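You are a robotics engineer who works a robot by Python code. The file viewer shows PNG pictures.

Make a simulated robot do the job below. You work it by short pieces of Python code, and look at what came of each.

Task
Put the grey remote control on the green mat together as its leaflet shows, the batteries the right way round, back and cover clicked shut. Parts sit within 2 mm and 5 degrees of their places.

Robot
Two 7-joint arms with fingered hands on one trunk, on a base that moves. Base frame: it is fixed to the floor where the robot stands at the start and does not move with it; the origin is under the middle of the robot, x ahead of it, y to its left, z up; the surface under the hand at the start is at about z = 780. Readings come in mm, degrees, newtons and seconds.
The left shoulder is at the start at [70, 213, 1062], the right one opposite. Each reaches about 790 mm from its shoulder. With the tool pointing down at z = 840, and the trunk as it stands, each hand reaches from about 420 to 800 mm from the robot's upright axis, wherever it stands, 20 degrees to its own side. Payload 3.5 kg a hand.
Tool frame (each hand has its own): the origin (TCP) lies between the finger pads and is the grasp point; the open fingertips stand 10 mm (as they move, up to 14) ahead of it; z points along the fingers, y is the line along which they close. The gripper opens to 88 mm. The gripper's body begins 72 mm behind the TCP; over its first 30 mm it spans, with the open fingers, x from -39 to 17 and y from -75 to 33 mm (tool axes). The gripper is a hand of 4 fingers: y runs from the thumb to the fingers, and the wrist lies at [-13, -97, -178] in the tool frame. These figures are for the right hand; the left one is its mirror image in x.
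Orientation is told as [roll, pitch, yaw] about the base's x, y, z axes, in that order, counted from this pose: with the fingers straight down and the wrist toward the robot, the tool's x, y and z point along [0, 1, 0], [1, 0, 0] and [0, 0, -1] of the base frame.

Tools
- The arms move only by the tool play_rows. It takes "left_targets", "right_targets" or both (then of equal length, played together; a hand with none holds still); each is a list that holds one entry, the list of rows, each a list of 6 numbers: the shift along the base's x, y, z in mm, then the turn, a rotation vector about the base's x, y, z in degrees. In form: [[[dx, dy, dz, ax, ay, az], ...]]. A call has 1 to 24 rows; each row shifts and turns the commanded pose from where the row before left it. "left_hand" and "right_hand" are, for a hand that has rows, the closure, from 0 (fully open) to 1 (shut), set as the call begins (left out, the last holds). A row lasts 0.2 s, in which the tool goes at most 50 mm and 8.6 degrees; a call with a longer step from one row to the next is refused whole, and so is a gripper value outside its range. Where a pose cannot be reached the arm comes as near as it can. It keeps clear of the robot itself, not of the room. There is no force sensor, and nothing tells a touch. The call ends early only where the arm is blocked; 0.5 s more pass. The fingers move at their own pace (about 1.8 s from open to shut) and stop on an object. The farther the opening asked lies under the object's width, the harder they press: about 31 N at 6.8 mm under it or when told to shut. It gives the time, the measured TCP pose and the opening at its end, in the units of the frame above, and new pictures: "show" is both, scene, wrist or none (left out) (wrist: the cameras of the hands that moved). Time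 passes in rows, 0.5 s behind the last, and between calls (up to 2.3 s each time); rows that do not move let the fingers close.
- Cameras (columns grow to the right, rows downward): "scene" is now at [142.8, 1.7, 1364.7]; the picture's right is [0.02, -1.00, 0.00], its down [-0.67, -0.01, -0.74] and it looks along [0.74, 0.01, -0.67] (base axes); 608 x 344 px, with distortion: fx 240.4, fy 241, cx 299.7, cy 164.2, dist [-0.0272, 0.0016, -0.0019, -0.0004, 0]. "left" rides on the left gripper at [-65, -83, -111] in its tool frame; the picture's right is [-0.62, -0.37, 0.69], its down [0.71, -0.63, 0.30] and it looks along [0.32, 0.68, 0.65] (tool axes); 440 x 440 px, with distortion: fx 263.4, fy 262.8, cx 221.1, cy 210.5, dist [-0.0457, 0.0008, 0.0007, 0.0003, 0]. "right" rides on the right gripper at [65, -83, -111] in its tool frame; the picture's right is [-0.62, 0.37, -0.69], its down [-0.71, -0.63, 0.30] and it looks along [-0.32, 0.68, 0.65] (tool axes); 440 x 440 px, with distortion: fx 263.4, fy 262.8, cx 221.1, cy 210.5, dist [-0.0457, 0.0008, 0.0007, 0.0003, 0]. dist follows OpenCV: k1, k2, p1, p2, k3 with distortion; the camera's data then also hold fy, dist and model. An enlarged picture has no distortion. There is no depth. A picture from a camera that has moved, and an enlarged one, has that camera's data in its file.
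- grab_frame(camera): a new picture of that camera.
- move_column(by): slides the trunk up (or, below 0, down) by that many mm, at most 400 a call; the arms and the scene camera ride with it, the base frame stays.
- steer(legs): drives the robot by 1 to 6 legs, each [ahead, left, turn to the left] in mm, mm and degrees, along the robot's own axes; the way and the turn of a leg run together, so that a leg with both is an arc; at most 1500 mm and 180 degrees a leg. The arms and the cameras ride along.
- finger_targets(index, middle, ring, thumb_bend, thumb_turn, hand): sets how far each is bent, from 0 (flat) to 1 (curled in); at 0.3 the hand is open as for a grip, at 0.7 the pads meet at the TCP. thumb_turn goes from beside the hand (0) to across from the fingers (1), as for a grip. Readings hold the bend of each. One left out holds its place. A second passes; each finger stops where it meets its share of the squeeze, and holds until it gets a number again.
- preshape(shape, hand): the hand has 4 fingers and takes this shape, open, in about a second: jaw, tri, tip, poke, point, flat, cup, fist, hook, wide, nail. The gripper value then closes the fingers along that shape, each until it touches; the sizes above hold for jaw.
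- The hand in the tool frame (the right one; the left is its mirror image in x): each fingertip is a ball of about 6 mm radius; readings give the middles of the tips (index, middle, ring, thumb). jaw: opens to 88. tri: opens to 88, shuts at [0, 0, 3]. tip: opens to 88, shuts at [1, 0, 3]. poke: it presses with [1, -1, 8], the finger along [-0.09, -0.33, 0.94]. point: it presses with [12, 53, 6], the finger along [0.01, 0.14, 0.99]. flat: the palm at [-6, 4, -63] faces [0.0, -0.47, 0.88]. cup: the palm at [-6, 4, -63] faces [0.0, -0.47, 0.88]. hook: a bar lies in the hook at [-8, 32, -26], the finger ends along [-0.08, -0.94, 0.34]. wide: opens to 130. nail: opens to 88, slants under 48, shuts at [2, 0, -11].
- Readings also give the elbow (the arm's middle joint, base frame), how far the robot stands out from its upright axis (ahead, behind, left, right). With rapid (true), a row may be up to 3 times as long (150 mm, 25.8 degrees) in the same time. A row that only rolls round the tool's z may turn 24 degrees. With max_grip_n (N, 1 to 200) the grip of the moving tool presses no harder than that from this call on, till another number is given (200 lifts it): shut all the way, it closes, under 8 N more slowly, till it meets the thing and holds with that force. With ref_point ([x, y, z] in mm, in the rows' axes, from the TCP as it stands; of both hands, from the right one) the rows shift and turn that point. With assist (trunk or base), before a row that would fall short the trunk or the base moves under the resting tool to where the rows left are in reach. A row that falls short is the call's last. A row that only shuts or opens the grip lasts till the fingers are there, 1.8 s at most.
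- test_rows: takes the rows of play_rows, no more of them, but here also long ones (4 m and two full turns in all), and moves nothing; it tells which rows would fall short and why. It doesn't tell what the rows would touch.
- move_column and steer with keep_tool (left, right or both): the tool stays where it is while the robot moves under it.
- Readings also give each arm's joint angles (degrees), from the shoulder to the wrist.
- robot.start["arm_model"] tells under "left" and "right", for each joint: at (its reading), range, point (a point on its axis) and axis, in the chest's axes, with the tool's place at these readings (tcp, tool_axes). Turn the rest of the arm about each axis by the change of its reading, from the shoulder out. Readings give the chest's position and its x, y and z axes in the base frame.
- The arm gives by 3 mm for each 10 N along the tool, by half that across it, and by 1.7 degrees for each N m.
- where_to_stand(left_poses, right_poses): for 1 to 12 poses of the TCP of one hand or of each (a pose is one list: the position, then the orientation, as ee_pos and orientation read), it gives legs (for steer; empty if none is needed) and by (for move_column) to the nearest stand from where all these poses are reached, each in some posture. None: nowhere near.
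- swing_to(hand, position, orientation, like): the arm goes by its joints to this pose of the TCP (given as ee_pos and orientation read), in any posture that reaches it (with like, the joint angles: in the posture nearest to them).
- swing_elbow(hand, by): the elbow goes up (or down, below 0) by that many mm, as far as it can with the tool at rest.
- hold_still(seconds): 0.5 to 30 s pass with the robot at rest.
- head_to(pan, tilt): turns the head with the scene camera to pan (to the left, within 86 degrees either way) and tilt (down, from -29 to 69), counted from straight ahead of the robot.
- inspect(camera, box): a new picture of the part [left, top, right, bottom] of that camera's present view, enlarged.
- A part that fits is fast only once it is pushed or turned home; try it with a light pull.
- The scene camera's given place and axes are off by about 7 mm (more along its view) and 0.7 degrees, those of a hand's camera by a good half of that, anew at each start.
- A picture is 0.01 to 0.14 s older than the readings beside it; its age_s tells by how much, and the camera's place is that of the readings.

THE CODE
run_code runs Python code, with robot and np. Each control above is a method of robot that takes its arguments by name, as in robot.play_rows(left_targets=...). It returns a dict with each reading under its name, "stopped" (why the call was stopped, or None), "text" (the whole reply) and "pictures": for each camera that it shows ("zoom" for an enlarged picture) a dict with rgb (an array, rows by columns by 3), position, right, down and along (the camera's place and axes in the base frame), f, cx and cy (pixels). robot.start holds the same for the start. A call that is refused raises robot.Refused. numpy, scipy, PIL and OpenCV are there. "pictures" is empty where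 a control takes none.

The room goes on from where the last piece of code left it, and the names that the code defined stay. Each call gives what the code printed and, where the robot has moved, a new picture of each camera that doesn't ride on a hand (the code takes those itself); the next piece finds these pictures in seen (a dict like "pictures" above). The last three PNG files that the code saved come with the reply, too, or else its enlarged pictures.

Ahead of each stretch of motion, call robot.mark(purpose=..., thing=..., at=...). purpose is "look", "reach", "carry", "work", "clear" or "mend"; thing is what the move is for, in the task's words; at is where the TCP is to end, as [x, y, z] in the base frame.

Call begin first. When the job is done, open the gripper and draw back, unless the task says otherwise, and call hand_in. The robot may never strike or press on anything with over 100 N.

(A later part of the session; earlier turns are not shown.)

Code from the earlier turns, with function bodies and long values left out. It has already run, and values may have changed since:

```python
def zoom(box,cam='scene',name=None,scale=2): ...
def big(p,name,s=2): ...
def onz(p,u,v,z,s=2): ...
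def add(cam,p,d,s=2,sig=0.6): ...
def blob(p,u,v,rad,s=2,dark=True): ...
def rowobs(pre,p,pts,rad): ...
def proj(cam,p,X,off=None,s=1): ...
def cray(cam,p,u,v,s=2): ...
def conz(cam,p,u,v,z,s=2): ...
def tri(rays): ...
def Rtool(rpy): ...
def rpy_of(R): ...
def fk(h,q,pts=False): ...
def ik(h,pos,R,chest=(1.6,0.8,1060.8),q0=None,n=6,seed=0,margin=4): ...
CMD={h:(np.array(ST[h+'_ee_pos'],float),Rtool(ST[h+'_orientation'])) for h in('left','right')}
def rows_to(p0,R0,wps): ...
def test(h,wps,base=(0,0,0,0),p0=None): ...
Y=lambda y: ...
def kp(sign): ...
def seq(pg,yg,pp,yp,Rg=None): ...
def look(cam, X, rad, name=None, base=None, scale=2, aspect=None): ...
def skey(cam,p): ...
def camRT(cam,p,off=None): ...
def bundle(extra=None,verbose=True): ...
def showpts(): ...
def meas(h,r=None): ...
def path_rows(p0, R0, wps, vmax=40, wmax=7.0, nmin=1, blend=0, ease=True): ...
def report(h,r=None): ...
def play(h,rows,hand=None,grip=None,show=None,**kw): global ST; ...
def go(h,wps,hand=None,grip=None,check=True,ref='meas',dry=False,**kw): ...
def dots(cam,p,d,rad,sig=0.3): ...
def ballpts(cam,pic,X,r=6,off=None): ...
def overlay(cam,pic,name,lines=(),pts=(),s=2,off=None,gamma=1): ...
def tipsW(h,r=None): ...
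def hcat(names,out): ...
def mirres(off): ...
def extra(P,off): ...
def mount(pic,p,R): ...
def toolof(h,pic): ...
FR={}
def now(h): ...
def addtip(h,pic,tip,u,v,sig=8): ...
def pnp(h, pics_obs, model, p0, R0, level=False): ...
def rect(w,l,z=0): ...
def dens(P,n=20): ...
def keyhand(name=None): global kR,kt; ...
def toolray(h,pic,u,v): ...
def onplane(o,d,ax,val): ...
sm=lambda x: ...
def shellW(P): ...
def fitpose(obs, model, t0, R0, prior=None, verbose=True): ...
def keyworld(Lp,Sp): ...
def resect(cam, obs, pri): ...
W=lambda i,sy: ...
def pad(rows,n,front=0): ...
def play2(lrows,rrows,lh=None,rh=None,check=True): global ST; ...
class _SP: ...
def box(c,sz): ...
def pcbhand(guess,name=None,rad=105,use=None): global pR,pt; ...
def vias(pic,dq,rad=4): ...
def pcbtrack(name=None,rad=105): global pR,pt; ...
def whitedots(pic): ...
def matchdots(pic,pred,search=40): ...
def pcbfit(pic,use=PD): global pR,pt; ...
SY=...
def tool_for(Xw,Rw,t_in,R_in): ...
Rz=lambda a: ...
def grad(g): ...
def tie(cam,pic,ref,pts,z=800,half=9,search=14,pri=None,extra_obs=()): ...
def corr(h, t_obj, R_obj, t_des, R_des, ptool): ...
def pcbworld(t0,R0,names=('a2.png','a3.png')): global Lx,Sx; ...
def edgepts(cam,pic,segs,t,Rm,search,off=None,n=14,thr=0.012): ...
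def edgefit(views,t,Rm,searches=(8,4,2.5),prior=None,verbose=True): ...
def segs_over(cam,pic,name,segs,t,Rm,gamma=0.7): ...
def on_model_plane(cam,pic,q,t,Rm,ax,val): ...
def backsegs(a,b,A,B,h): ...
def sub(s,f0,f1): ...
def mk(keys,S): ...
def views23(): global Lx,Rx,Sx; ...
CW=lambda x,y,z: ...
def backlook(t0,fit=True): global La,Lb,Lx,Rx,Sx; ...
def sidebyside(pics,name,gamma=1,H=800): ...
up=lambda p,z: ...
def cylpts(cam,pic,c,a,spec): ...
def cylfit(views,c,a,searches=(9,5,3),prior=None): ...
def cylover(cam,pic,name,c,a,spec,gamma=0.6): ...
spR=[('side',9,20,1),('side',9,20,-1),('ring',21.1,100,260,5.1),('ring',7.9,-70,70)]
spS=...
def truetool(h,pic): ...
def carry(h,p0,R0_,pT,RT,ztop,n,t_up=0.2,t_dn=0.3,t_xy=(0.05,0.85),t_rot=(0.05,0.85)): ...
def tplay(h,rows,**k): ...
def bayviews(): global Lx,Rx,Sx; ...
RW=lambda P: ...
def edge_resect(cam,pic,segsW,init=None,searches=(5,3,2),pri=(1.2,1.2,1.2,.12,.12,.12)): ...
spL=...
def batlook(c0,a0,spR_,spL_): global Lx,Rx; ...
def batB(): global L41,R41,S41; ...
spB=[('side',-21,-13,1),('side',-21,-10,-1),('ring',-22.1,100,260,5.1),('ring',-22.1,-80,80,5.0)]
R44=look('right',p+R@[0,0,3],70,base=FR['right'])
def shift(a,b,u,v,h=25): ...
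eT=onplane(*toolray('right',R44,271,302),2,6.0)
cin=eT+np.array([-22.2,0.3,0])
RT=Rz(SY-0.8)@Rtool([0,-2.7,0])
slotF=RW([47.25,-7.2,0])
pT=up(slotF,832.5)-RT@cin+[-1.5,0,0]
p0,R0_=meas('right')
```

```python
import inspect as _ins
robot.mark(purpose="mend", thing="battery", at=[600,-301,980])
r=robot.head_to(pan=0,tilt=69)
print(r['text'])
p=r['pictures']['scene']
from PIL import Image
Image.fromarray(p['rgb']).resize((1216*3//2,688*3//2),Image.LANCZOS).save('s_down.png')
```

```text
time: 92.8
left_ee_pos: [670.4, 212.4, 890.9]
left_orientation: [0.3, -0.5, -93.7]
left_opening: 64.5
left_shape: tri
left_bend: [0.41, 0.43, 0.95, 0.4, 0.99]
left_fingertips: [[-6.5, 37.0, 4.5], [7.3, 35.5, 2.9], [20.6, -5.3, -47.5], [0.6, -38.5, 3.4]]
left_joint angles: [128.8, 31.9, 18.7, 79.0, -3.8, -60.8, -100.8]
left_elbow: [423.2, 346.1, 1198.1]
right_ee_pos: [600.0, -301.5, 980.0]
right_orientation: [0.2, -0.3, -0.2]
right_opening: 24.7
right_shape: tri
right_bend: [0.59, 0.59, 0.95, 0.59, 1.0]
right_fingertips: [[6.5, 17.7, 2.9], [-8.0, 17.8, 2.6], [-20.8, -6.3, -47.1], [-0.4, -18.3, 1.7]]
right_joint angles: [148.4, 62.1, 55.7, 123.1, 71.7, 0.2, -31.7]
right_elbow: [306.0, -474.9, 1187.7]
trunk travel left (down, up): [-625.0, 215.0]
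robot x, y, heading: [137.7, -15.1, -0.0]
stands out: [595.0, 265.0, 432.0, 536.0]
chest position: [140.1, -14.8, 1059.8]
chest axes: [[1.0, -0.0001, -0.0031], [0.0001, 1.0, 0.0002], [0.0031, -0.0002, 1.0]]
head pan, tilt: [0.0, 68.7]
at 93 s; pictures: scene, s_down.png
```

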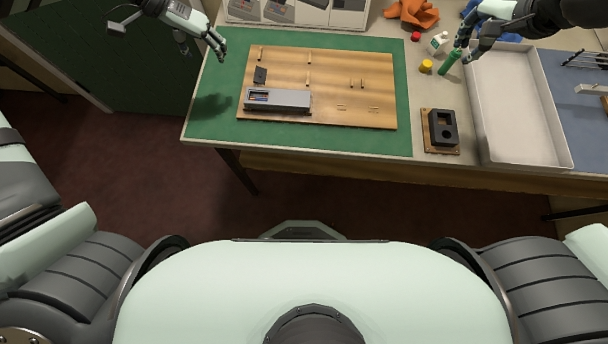

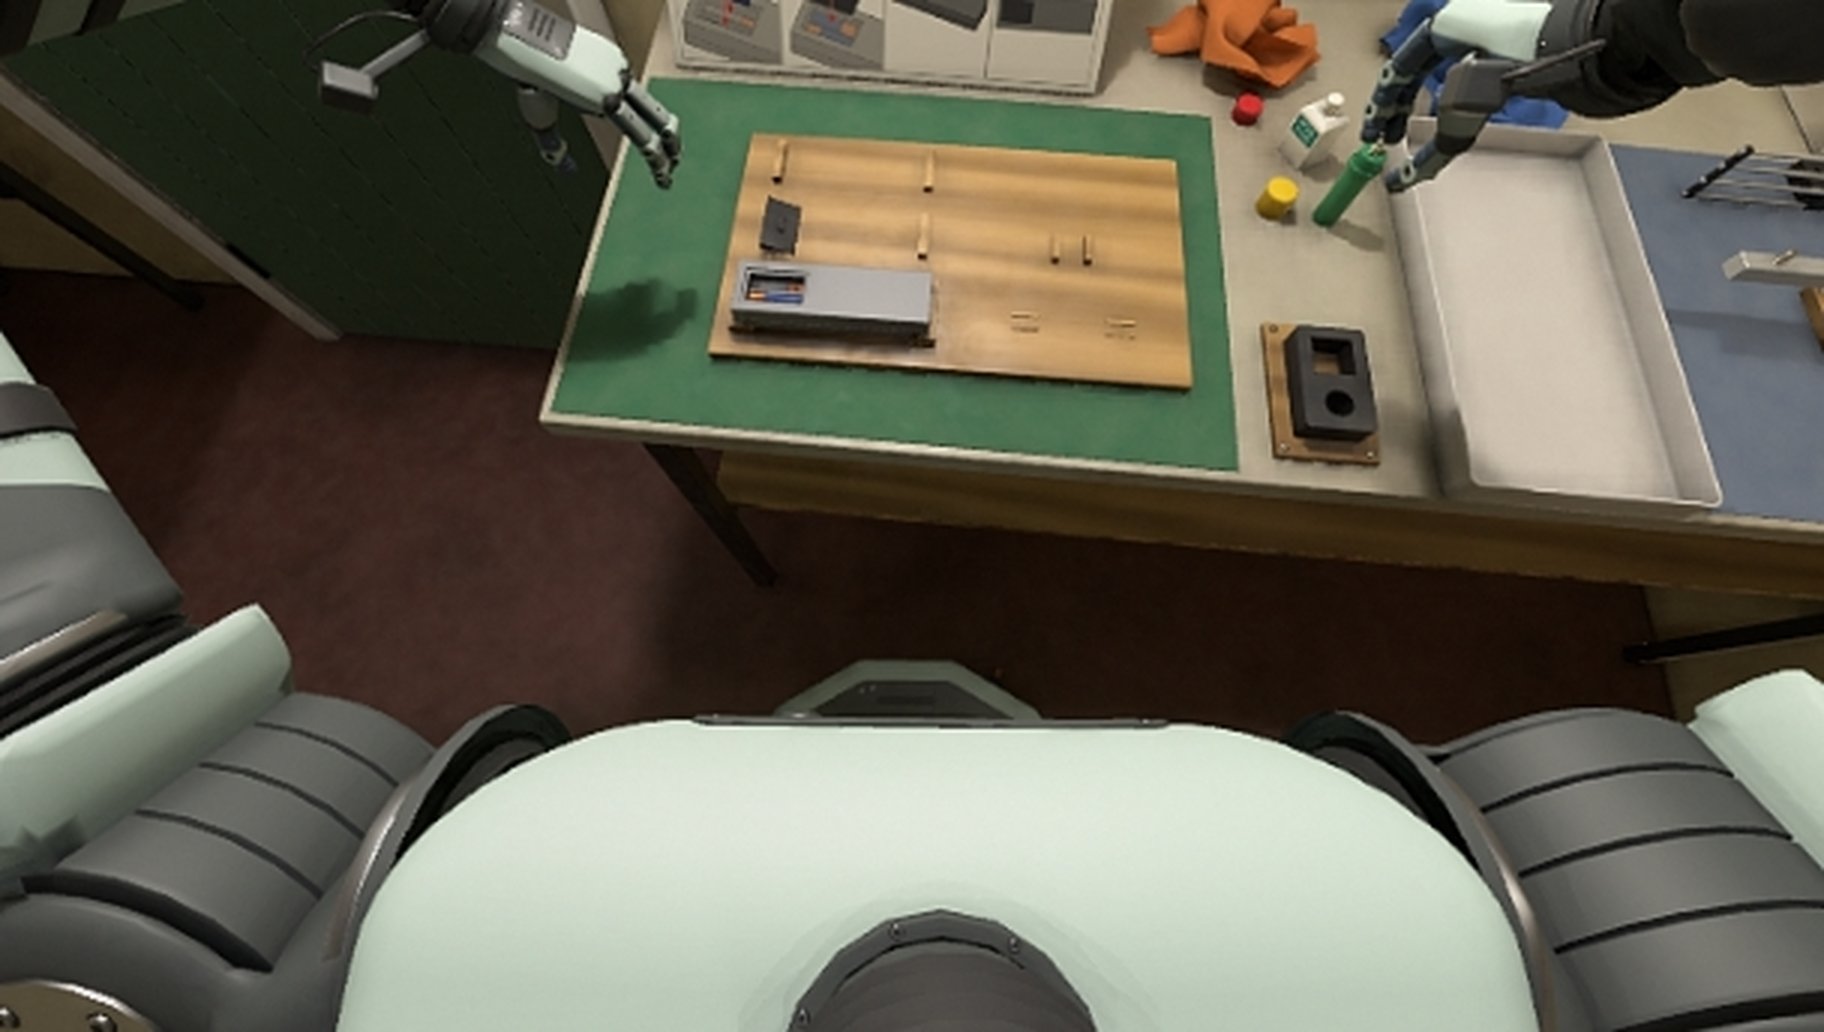

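```python
Sd=r['pictures']['scene']
z=zoom([302,207,362,241],'scene')
a=z['rgb'].astype(float); a=np.clip((a/255)**0.55*255*1.3,0,255).astype(np.uint8)
Image.fromarray(a).resize((1216,688),Image.LANCZOS).save('z1.png')
z2=zoom([200,160,400,273],'scene')
a=z2['rgb'].astype(float); a=np.clip((a/255)**0.55*255*1.3,0,255).astype(np.uint8)
Image.fromarray(a).resize((1216,688),Image.LANCZOS).save('z2.png')
print(conz('scene',Sd,998,672,5,s=3), Sd['position'])
```

```text
[ 406.57 -177.22    5.  ] [ 250.   -15.1 1328.7]
at 93 s; pictures: z1.png, z2.png
```

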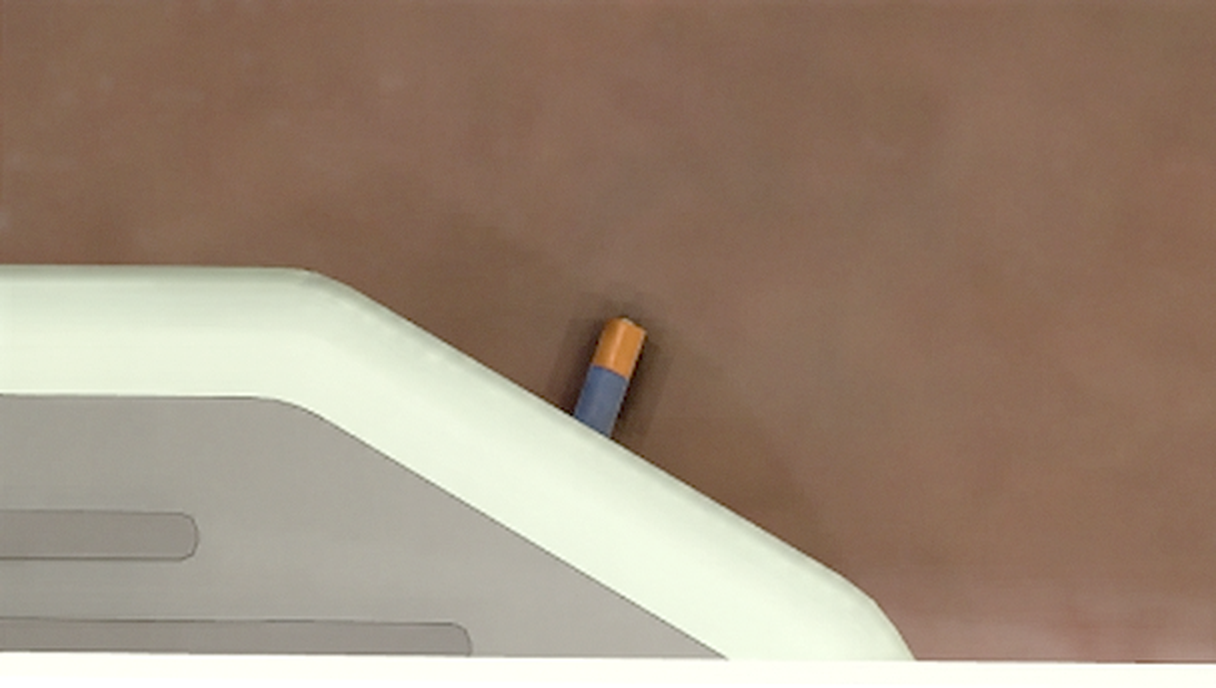

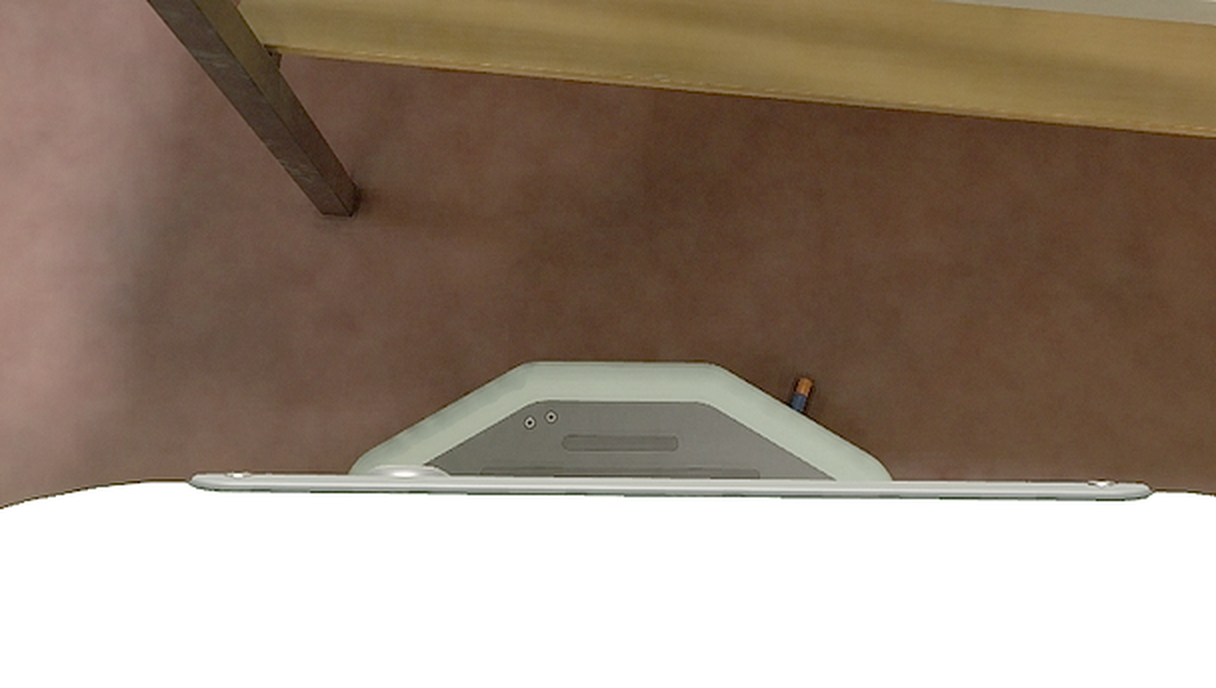

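```python
Zb=z
pp=conz('scene',Zb,627,325,5.25); pm=conz('scene',Zb,611,370,5.25); pq=conz('scene',Zb,592,425,5.25)
print(pp,pm,pq); d=(pp-pq); d/=np.linalg.norm(d); print('heading',np.degrees(np.arctan2(d[1],d[0])))
BF=pp-d*22.25; print('centre',BF)
# table bits
print('leg foot',conz('scene',Sd,765,583,0,s=3),'right leg foot',conz('scene',Sd,1630,655,0,s=3))
for u,v in[(545,420),(1000,462),(1500,505),(1800,530)]: print('table edge',conz('scene',Sd,u,v,780,s=3))
for zz in (200,300,400,500):
    print('shelf',zz,conz('scene',Sd,725,502,zz,s=3),conz('scene',Sd,1300,555,zz,s=3))
print(robot.start['arm_model']['right'])
w=robot.where_to_stand(right_poses=[[BF[0],BF[1],8,0,0,70],[BF[0],BF[1],150,0,0,70]]); print(w['text'])
```

```text
[ 409.95 -180.91    5.25] [ 398.32 -176.23    5.25] [ 384.2  -170.7     5.25]
heading -21.63779395769558
centre [ 389.27 -172.71    5.25]
leg foot [565.41 248.83   0.  ] right leg foot [  435.67 -1344.97     0.  ]
table edge [514.77 287.69 780.  ]
table edge [480.29 -84.35 780.  ]
table edge [ 445.98 -481.47  780.  ]
table edge [ 425.26 -726.61  780.  ]
shelf 200 [652.59 285.29 200.  ] [ 568.74 -644.75  200.  ]
shelf 300 [616.75 258.91 300.  ] [ 540.46 -587.38  300.  ]
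shelf 400 [580.91 232.53 400.  ] [ 512.17 -530.01  400.  ]
shelf 500 [545.07 206.15 500.  ] [ 483.88 -472.64  500.  ]
{'at': [169.84, -11.97, -33.95, 108.87, -36.32, -27.2, 1.26], 'range': [[-66.0, 170.0], [-23.0, 147.0], [-147.0, 147.0], [2.0, 144.0], [-84.0, 84.0], [-115.0, 115.0], [-172.0, 172.0]], 'point': [[67.7, -145.6, 0.3], [67.7, -213.1, 0.3], [82.7, -194.7, 85.6], [142.1, -167.7, 283.7], [317.9, -296.6, 234.3], [383.1, -295.8, 203.0], [416.4, -295.8, 159.2]], 'axis': [[0.0, -1.0, -0.0002], [0.9847, 0.0, -0.1742], [0.1704, 0.2073, 0.9633], [0.52, 0.8115, -0.2666], [-0.432, -0.0194, -0.9017], [0.0175, -0.9998, 0.0131], [0.6045, 0.0001, -0.7966]], 'slides': [False, False, False, False, False, False, False], 'tcp': [480.6, -283.2, 25.5], 'tool_axes': [[0.0, 1.0, 0.0001], [1.0, 0.0, 0.0033], [0.0033, 0.0001, -1.0]]}
legs: [[0.0, 75.0, 0.0]]
by: -500.0
at 93 s; pictures: scene
```

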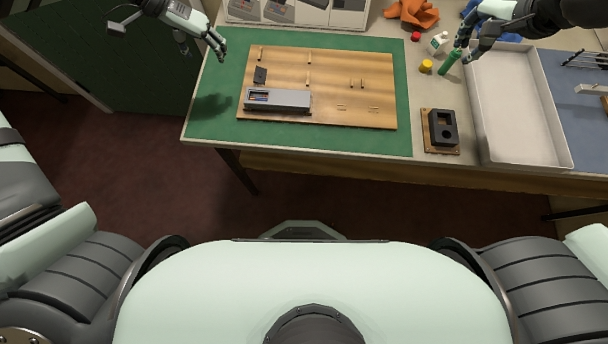

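```python
np.set_printoptions(precision=1,suppress=True,linewidth=160)
yawB=-21.6+90
for bx in(-80,-130,-180):
  for by in (-15,):
    for dz in(-500,-560,-620):
        ch=(bx+2.4,by,1060+dz)
        for zz in (8,130):
            o=ik('right',[BF[0],BF[1],zz],Y(yawB),chest=ch,n=6)
            e,m,q=o[0]; _,_,P=fk('right',q,True)
            print(bx,by,dz,zz,'err %.1f m %.2f'%(e,m),q,'elbow',P[3]+ch)
```

```text
-80 -15 -500 8 err 0.0 m 0.53 [ 71.9  19.8  20.9  61.4 -23.5 -12.3 -88.3] elbow [ 249.2 -318.1  447.7]
-80 -15 -500 130 err 0.0 m 0.51 [ 98.8  20.4   8.7  89.9 -25.4  -6.1 -84.1] elbow [ 269.4 -326.6  575.1]
-80 -15 -560 8 err 0.0 m 0.52 [ 85.5  21.7  15.9  77.8 -23.   -8.1 -87.8] elbow [ 264.3 -329.8  451.6]
-80 -15 -560 130 err 0.0 m 0.51 [110.1  23.9  10.1  99.3 -19.6  -8.1 -84.8] elbow [ 254.9 -343.2  567.6]
-80 -15 -620 8 err 0.0 m 0.51 [ 98.3  20.9   9.6  89.6 -24.6  -6.3 -84.7] elbow [ 268.7 -328.9  452.7]
-80 -15 -620 130 err 0.0 m 0.58 [109.2  46.1  42.2 105.8  17.7 -11.1 -97.9] elbow [ 203.5 -427.3  492.3]
-130 -15 -500 8 err 0.0 m 0.55 [ 64.8  18.2  35.1  42.8 -13.6 -26.3 -93. ] elbow [ 188.7 -304.4  417.8]
-130 -15 -500 130 err 0.0 m 0.52 [ 94.6  19.6  13.6  76.  -22.6 -15.3 -80.4] elbow [ 221.8 -320.7  555.5]
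-130 -15 -560 8 err 0.0 m 0.53 [ 81.1  19.4  20.1  62.4 -21.1 -18.1 -83.7] elbow [ 214.4 -316.5  430.7]
-130 -15 -560 130 err 0.0 m 0.50 [106.   21.3  12.5  85.8 -19.9 -16.2 -79.8] elbow [ 214.2 -329.5  550.1]
-130 -15 -620 8 err 0.0 m 0.53 [ 94.3  19.4  13.3  75.6 -23.1 -15.3 -80.2] elbow [ 222.1 -319.6  433.7]
-130 -15 -620 130 err 0.0 m 0.56 [108.5  37.7  38.5  92.9  11.7 -19.4 -94.5] elbow [ 179.  -394.4  497. ]
-180 -15 -500 8 err 10.5 m 0.92 [  54.8    7.8   51.1   11.2    0.   -42.5 -105. ] elbow [ 121.4 -245.7  375.6]
-180 -15 -500 130 err 0.0 m 0.51 [ 86.9  20.9  27.9  59.3 -11.5 -27.6 -85.3] elbow [ 169.  -320.7  520.5]
-180 -15 -560 8 err 0.0 m 0.56 [ 72.3  17.   34.   40.8 -11.4 -32.9 -88.4] elbow [ 156.4 -298.9  390.8]
-180 -15 -560 130 err 0.0 m 0.53 [ 96.9  26.   32.4  70.6  -2.  -27.2 -89.2] elbow [ 163.1 -343.5  509.3]
-180 -15 -620 8 err 0.0 m 0.52 [ 86.3  21.3  29.6  59.   -9.9 -27.8 -86.7] elbow [ 168.1 -322.2  397.7]
-180 -15 -620 130 err 0.0 m 0.51 [110.1  20.7  16.1  77.1 -16.4 -27.6 -74.9] elbow [ 161.4 -324.9  510.5]
at 93 s; pictures: none, as the robot has not moved
```

```python
robot.mark(purpose="mend", thing="battery", at=[330,-301,980])
ST=robot.steer(legs=[[-270,0,0]]); print(ST['text'])
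Sd2=ST['pictures']['scene']; big(Sd2,'s.png',2)
```

```text
time: 94.6
left_ee_pos: [392.7, 211.6, 892.3]
left_orientation: [0.5, -0.4, -93.8]
left_opening: 64.5
left_shape: tri
left_bend: [0.41, 0.43, 0.95, 0.4, 0.99]
left_fingertips: [[-6.5, 37.0, 4.5], [7.3, 35.5, 2.9], [20.6, -5.3, -47.5], [0.6, -38.5, 3.4]]
left_joint angles: [128.3, 31.8, 19.0, 78.4, -3.9, -61.1, -100.8]
left_elbow: [151.0, 345.4, 1197.2]
right_ee_pos: [321.6, -300.8, 980.0]
right_orientation: [0.3, -0.4, -0.4]
right_opening: 24.7
right_shape: tri
right_bend: [0.59, 0.59, 0.95, 0.59, 1.0]
right_fingertips: [[6.5, 17.7, 2.9], [-8.0, 17.8, 2.6], [-20.8, -6.3, -47.1], [-0.4, -18.3, 1.7]]
right_joint angles: [148.1, 61.8, 55.6, 122.6, 71.4, 0.3, -31.9]
right_elbow: [27.6, -475.0, 1189.9]
trunk travel left (down, up): [-625.0, 215.0]
robot x, y, heading: [-135.7, -13.8, -0.3]
stands out: [592.0, 265.0, 431.0, 535.0]
chest position: [-139.5, -15.2, 1060.6]
chest axes: [[1.0, -0.0016, 0.0014], [0.0016, 1.0, 0.0002], [-0.0014, -0.0002, 1.0]]
head pan, tilt: [0.0, 68.7]
at 95 s; pictures: scene, s.png
```

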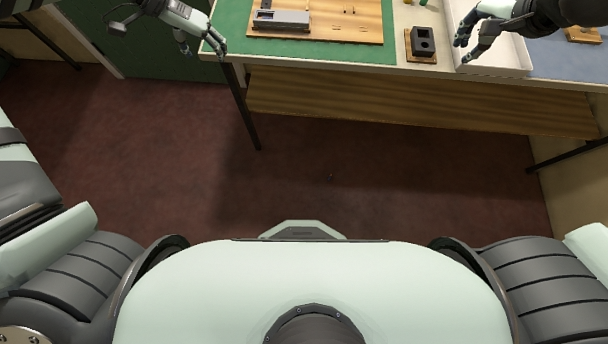

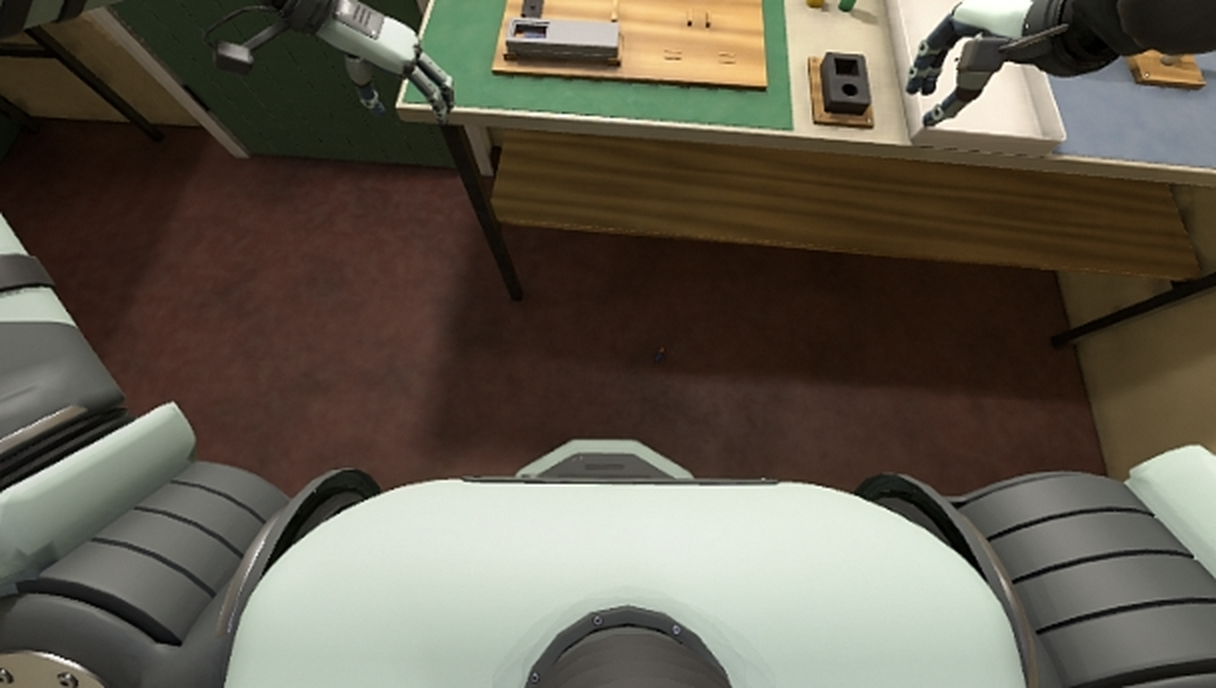

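```python
for u,v in[(398,108),(700,126),(1000,152)]: print('table edge',conz('scene',Sd2,u,v,780,s=2))
print('leg foot',conz('scene',Sd2,517,298,0))
print('shelf corner',tri([cray('scene',Sd2,492,220),cray('scene',Sd,722,500,s=3)]))
print('bat',conz('scene',Sd2,660,354,5.25))
z=look('scene',[389,-173,5],25,base=Sd2)
def bright(p,name,s=2,g=0.55,k=1.3):
    a=p['rgb'].astype(float); a=np.clip((a/255)**g*255*k,0,255).astype(np.uint8); im=Image.fromarray(a); im.resize((im.width*s,im.height*s),Image.LANCZOS).save(name)
bright(z,'z1.png'); Zb2=z
```

```text
table edge [512.  288.8 780. ]
table edge [ 479.9 -144.3  780. ]
table edge [ 440.8 -564.5  780. ]
leg foot [566.  247.2   0. ]
shelf corner (array([595.8, 246.4, 366.8]), [np.float64(0.6015033915310144), np.float64(0.6015033915310212)])
bat [ 391.8 -173.1    5.2]
at 95 s; pictures: z1.png
```

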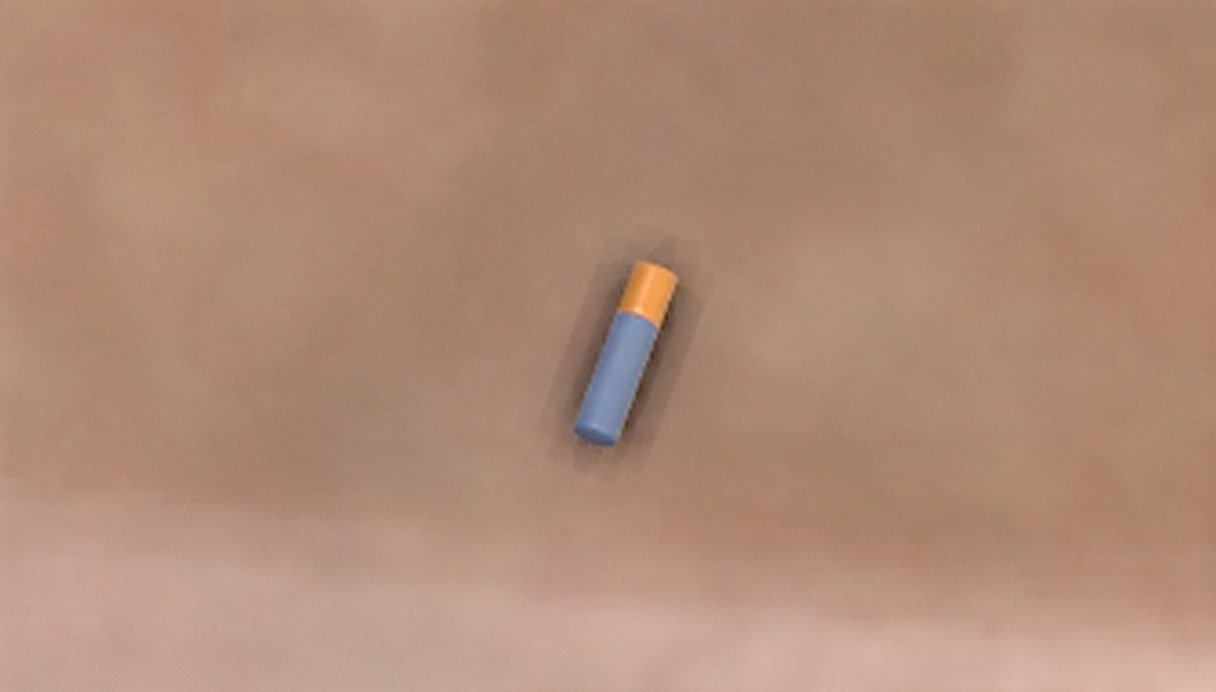

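```python
robot.mark(purpose="mend", thing="battery", at=[322,-301,430])
ST=robot.move_column(by=-400); print(ST['stopped'],ST['right_ee_pos'],ST['left_ee_pos'])
if not ST['stopped']:
    ST=robot.move_column(by=-150); print(ST['text'])
Sd3=robot.grab_frame(camera='scene')['pictures']['scene']; big(Sd3,'s.png',2)
Zb3=look('scene',[390,-173,5],20,base=Sd3); bright(Zb3,'z1.png')
```

```text
None [322.4, -300.8, 580.4] [394.6, 211.4, 491.1]
time: 102.5
left_ee_pos: [394.4, 212.9, 341.2]
left_orientation: [0.3, -0.4, -93.7]
left_opening: 64.5
left_shape: tri
left_bend: [0.41, 0.43, 0.95, 0.4, 0.99]
left_fingertips: [[-6.5, 37.0, 4.5], [7.3, 35.5, 2.9], [20.6, -5.3, -47.5], [0.6, -38.5, 3.4]]
left_joint angles: [128.7, 31.8, 18.7, 78.7, -4.2, -61.1, -100.5]
left_elbow: [148.6, 347.3, 649.7]
right_ee_pos: [321.4, -301.9, 430.6]
right_orientation: [0.3, -0.3, -0.4]
right_opening: 24.7
right_shape: tri
right_bend: [0.59, 0.59, 0.95, 0.59, 1.0]
right_fingertips: [[6.5, 17.7, 2.9], [-8.0, 17.8, 2.6], [-20.8, -6.3, -47.1], [-0.4, -18.3, 1.7]]
right_joint angles: [148.4, 61.9, 55.8, 122.8, 71.6, 0.1, -31.8]
right_elbow: [31.1, -476.1, 638.5]
trunk travel left (down, up): [-75.0, 765.0]
robot x, y, heading: [-135.7, -13.8, -0.3]
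stands out: [594.0, 265.0, 431.0, 535.0]
chest position: [-136.2, -15.6, 511.5]
chest axes: [[1.0, -0.0016, -0.003], [0.0016, 1.0, 0.0002], [0.003, -0.0002, 1.0]]
head pan, tilt: [0.0, 68.7]
at 102 s; pictures: scene, s.png, z1.png
```

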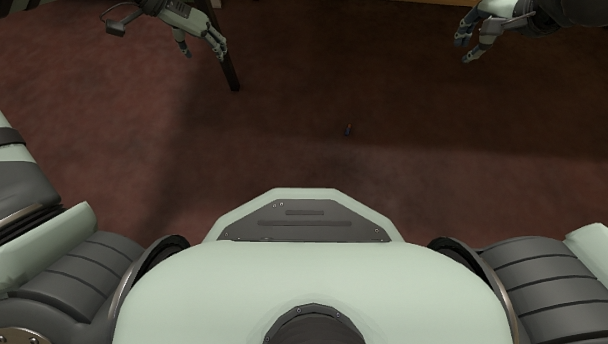

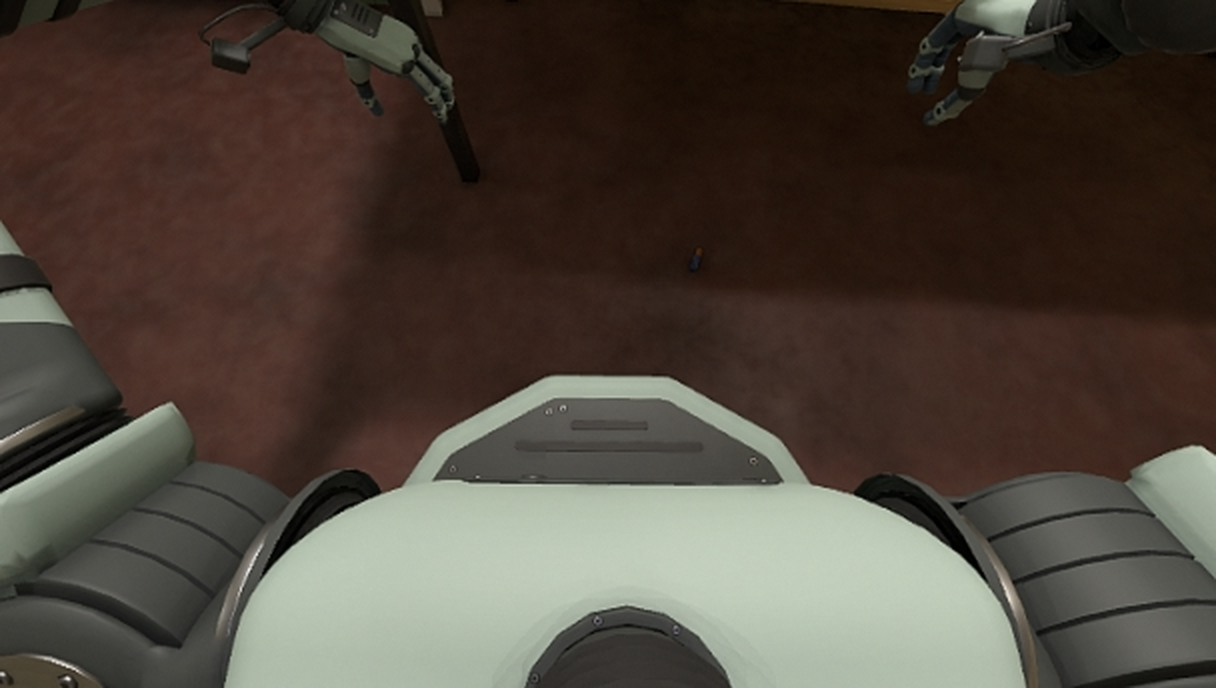

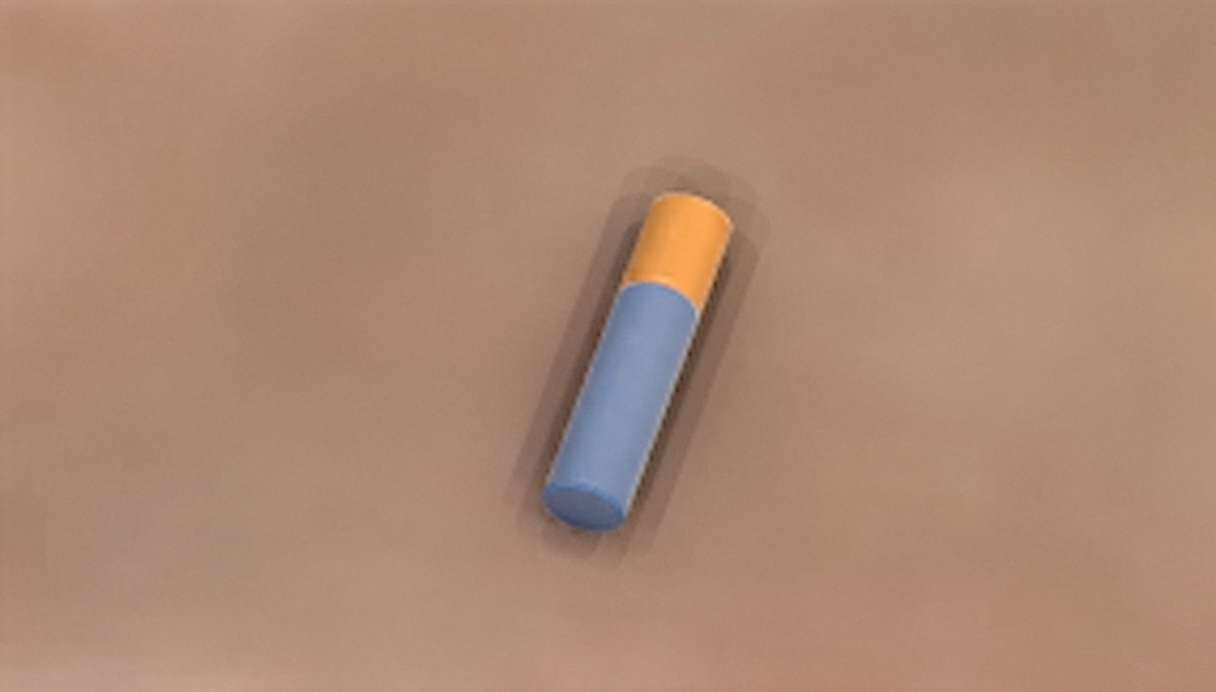

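```python
pm=conz('scene',Zb3,584,506,5.25); pb=conz('scene',Zb3,661,295,5.25); pp=conz('scene',Zb3,692,217,5.25)
d=(pp-pm); print(pm,pp,np.linalg.norm(d)); d/=np.linalg.norm(d); print('heading',np.degrees(np.arctan2(d[1],d[0]))); BF=(pm+pp)/2; print(BF)
now('left'); Lb=look('left',BF,25,base=FR['left']); bright(Lb,'z1.png'); print(proj('left',Lb,BF,s=2))
print(spR,spL,spS,spB)
yawB=np.degrees(np.arctan2(d[1],d[0]))+90
p0,R0=meas('right')
rows=path_rows(p0,R0,[([BF[0]-10,BF[1]-10,110],Y(yawB)),([BF[0],BF[1],45],Y(yawB))],vmax=38,wmax=6.5,blend=1)
print(len(rows)); print(robot.test_rows(right_targets=[rows])['text'])
```

```text
[ 369.2 -166.5    5.2] [ 409.5 -182.4    5.2] 43.370349383783754
heading -21.505933978406674
[ 389.3 -174.5    5.2]
[441.5 453.7]
[('side', 9, 20, 1), ('side', 9, 20, -1), ('ring', 21.1, 100, 260, 5.1), ('ring', 7.9, -70, 70)] [('side', 10, 20, 1), ('side', 10, 20, -1), ('ring', 21.1, 100, 260, 5.1), ('ring', 7.9, -70, 70), ('ring', -22.1, -80, 80, 5.1), ('ring', 22.25, 0, 300, 1.75)] [('side', 10, 20, 1), ('side', 10, 20, -1), ('side', -21, -12, 1), ('side', -21, -12, -1), ('ring', 21.1, 100, 260, 5.1), ('ring', 7.9, -70, 70), ('ring', -22.1, -70, 70, 5.1)] [('side', -21, -13, 1), ('side', -21, -10, -1), ('ring', -22.1, 100, 260, 5.1), ('ring', -22.1, -80, 80, 5.0)]
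14
every row is in reach
right fingertips at the last pose, as now bent (base frame): [[391.0, -155.0, 41.0], [405.0, -160.0, 41.0], [409.0, -188.0, 91.0], [385.0, -192.0, 42.0]]
at 102 s; pictures: scene, z1.png
```

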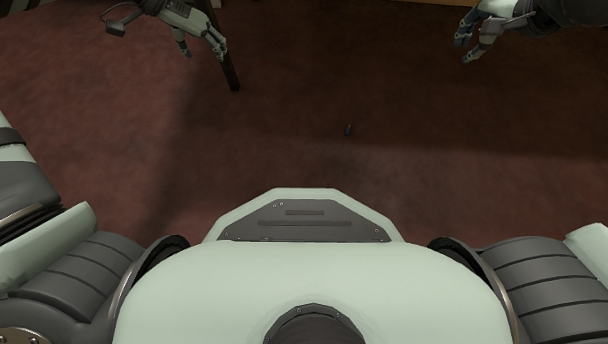

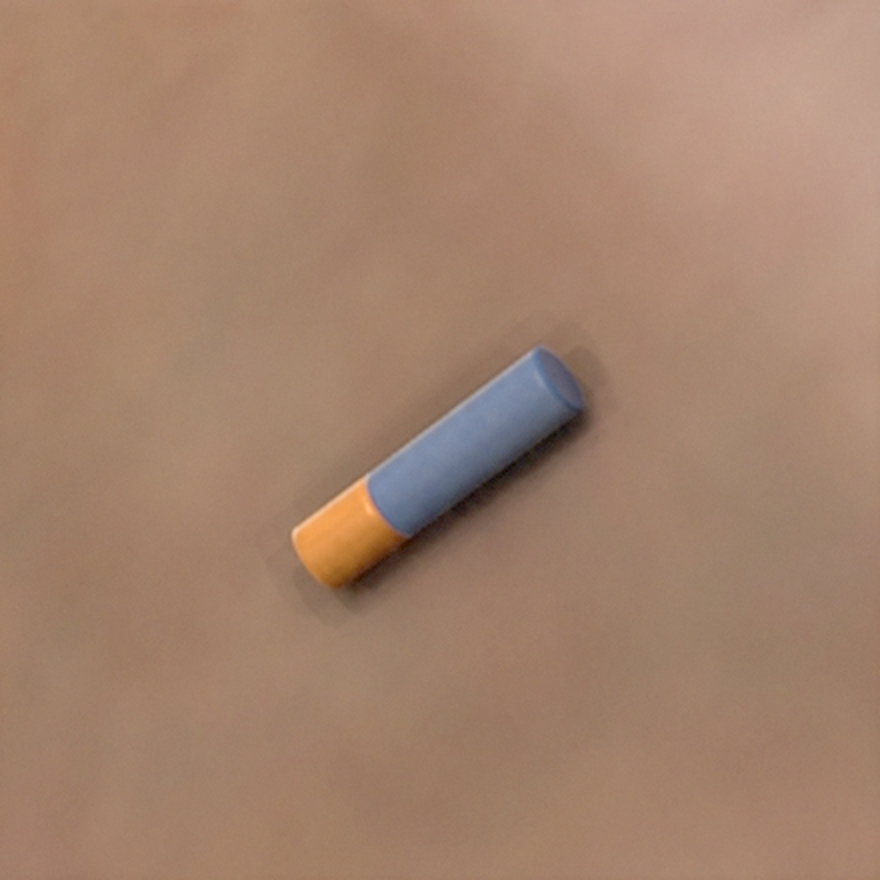

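```python
robot.mark(purpose="mend", thing="battery", at=[float(BF[0]),float(BF[1]),45])
CMD['right']=meas('right')
play('right',rows,hand=0.70)
p,R=now('right'); print(p,rpy_of(R))
Rb=look('right',BF,60,base=FR['right']); bright(Rb,'z1.png')
big(FR['right'],'z0.png')
Lb2=look('left',BF+[0,0,20],40); bright(Lb2,'z2.png')
print(proj('right',Rb,BF,s=2))
```

```text
right [391.5, -173.3, 45.1] [0.1, -0.1, 68.6] open 26.4 stop None t 106.4
  tips [[7.3, 19.4, 3.4], [-7.4, 19.4, 2.2], [-20.8, -6.3, -47.1], [-0.2, -20.2, 1.8]] q [79.2, 29.8, 46.4, 66.6, 4.6, -21.1, -104.7]
[ 391.4 -173.    45.4] [ 0.  -0.2 68.6]
[448.3 441.1]
at 106 s; pictures: scene, z1.png, z0.png, z2.png
```

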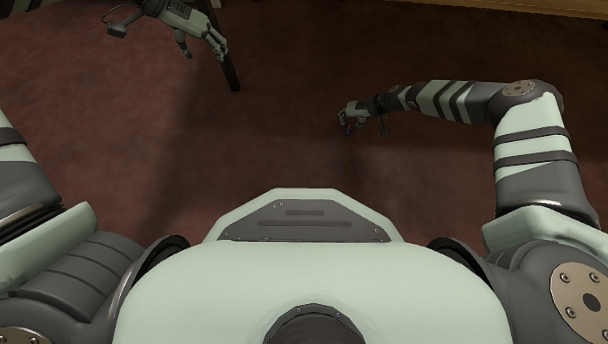

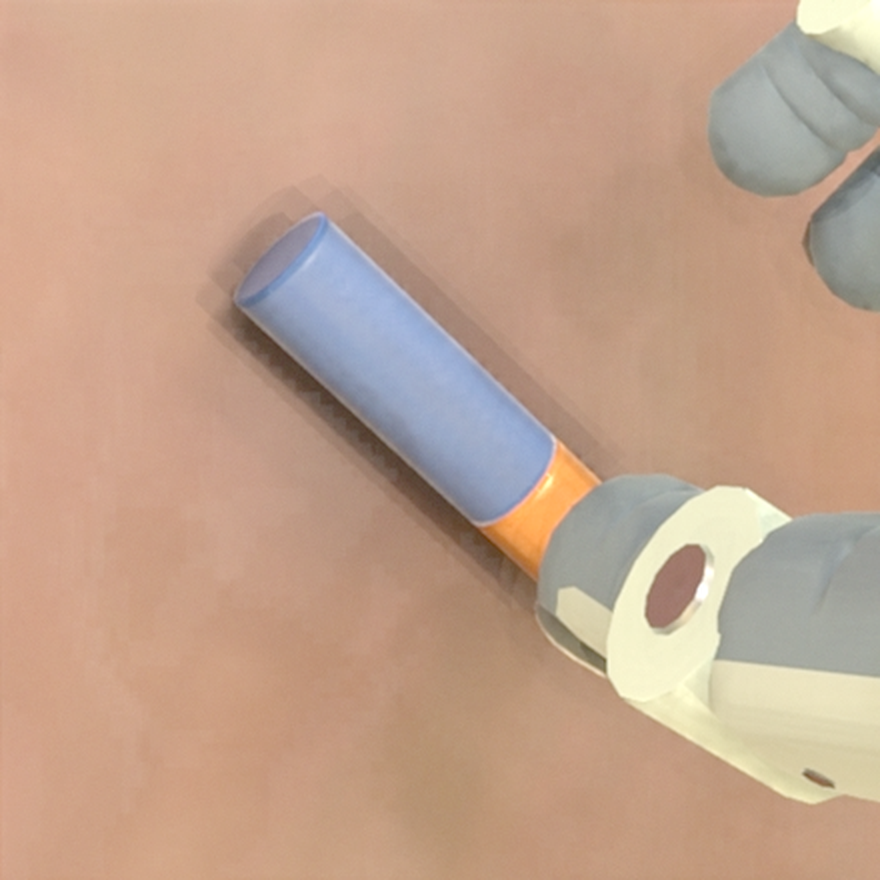

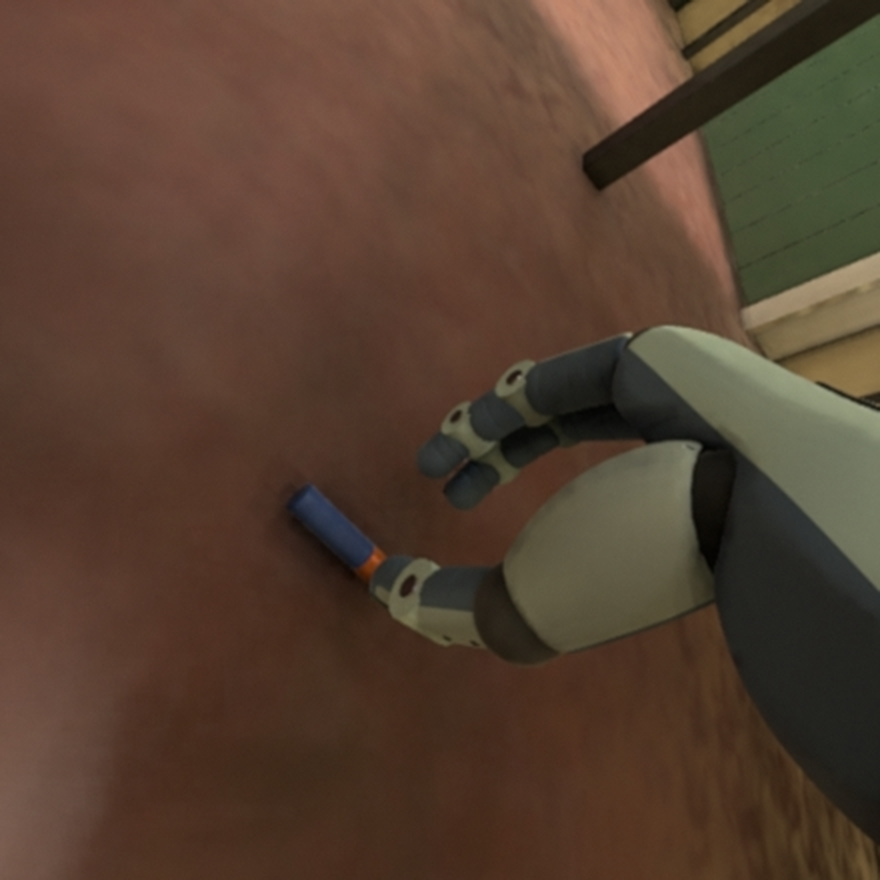

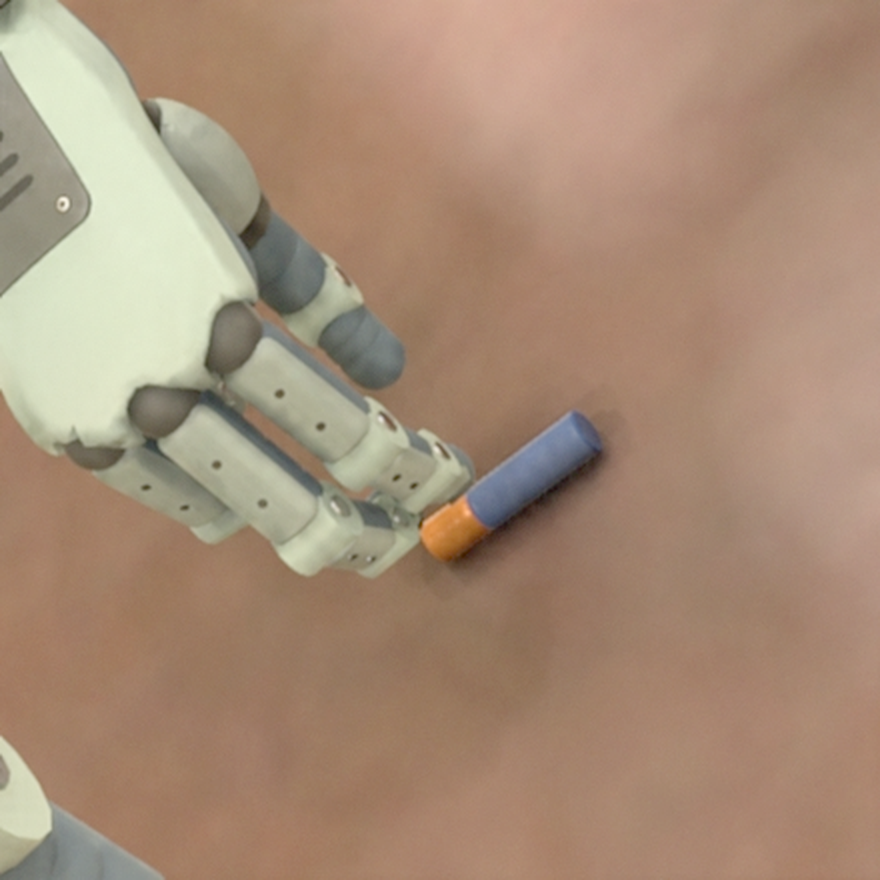

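```python
np.set_printoptions(precision=2,suppress=True,linewidth=160)
c1=conz('right',Rb,282,260,5.25); c2=conz('right',Rb,520,483,5.25); print(c1,c2,np.linalg.norm(c2-c1))
a0=(c2-c1)/np.linalg.norm(c2-c1); c0=c1+a0*22.1
spF=[('side',-21,12,1),('side',-21,12,-1),('ring',-22.1,100,260,5.1),('ring',-22.1,-80,80,5.0),('ring',7.9,-70,70)]
cF,aF=cylfit([('right',Rb,spF)],c0,a0,prior=lambda c,a:[a[2]/0.002])
cylover('right',Rb,'a1.png',cF,aF,spF)
cF2,aF2=cylfit([('right',Rb,spF)],c0,a0,prior=lambda c,a:[a[2]/0.002,(c[2]-5.25)/0.05])
p,R=toolof('right',Rb); print('tool',p,'in tool',R.T@(cF-p),R.T@(cF2-p))
spS2=[('side',-21,20,1),('side',-21,20,-1),('ring',-22.1,100,260,5.1),('ring',-22.1,-80,80,5.0),('ring',7.9,-70,70),('ring',21.1,-70,70,5.1)]
cF3,aF3=cylfit([('right',Rb,spF),('left',Lb,spS2),('scene',Zb3,spS2)],cF2,aF2,searches=(20,9,5))
```

```text
[ 369.01 -164.57    5.25] [ 397.82 -175.79    5.25] 30.918795560744517
cylfit n 37 med px 0.21 [ 388.58 -173.26    6.79] yaw -21.56 rise 0.01
cylfit n 36 med px 0.52 [ 389.38 -172.67    5.29] yaw -21.56 rise -0.04
tool [ 391.43 -172.99   45.38] in tool [ 2.55 -1.4  38.59] [ 2.02 -0.57 40.1 ]
cylfit n 97 med px 1.08 [ 389.64 -172.76    5.29] yaw -21.32 rise -0.31
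at 106 s; pictures: a1.png
```

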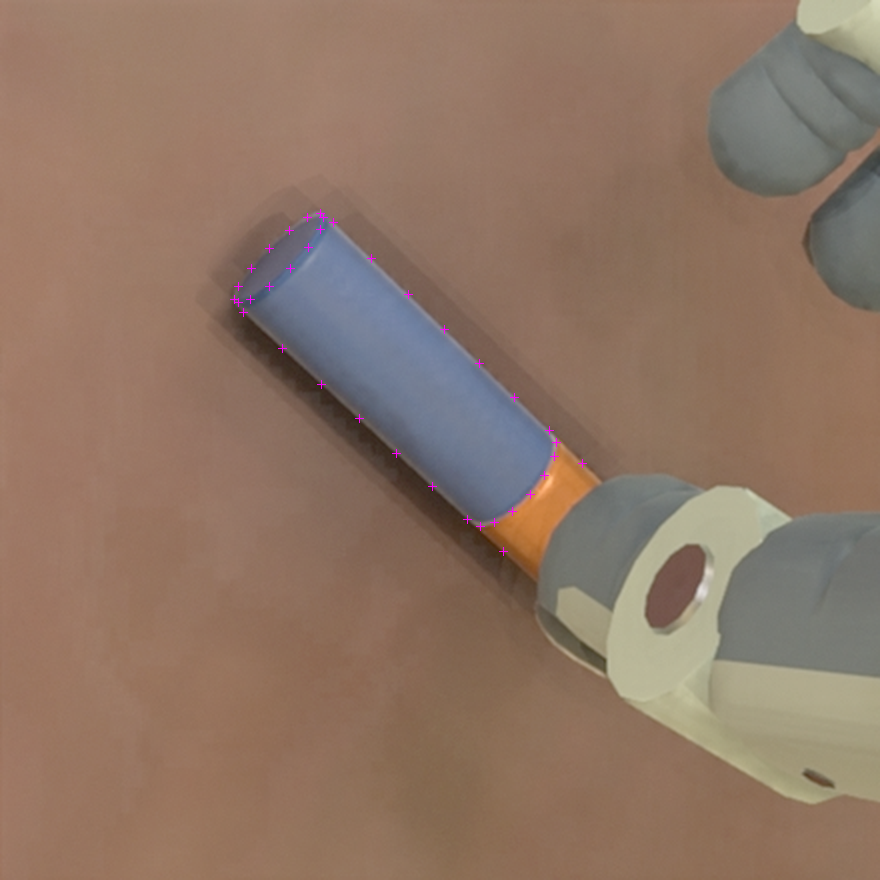

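```python
dl=R@np.array([2.2,-0.5,0]); 
robot.mark(purpose="mend", thing="battery", at=[389.5,-172.7,8.5])
rows=[[dl[0]*.6,dl[1]*.6,-14,0,0,0],[dl[0]*.4,dl[1]*.4,-13,0,0,0],[0,0,-6.5,0,0,0],[0,0,-3.0,0,0,0]]
play('right',rows)
p,R=now('right'); print(p,rpy_of(R))
Rb=look('right',cF2,60,base=FR['right']); bright(Rb,'z1.png')
Lb2=look('left',cF2+[0,0,5],25); bright(Lb2,'z2.png')
Sb=look('scene',cF2+[0,0,5],20); bright(Sb,'z3.png')
```

```text
right [389.0, -174.8, 9.7] [0.1, -0.2, 68.7] open 27.4 stop None t 107.5
  tips [[7.3, 19.4, 3.4], [-7.4, 19.4, 2.2], [-20.8, -6.3, -47.1], [1.0, -19.4, 2.2]] q [72.9, 26.3, 46.4, 57.8, 1.2, -23.6, -104.9]
[ 390.05 -173.3     8.62] [-0.05 -0.28 68.68]
at 107 s; pictures: scene, z1.png, z2.png, z3.png
```

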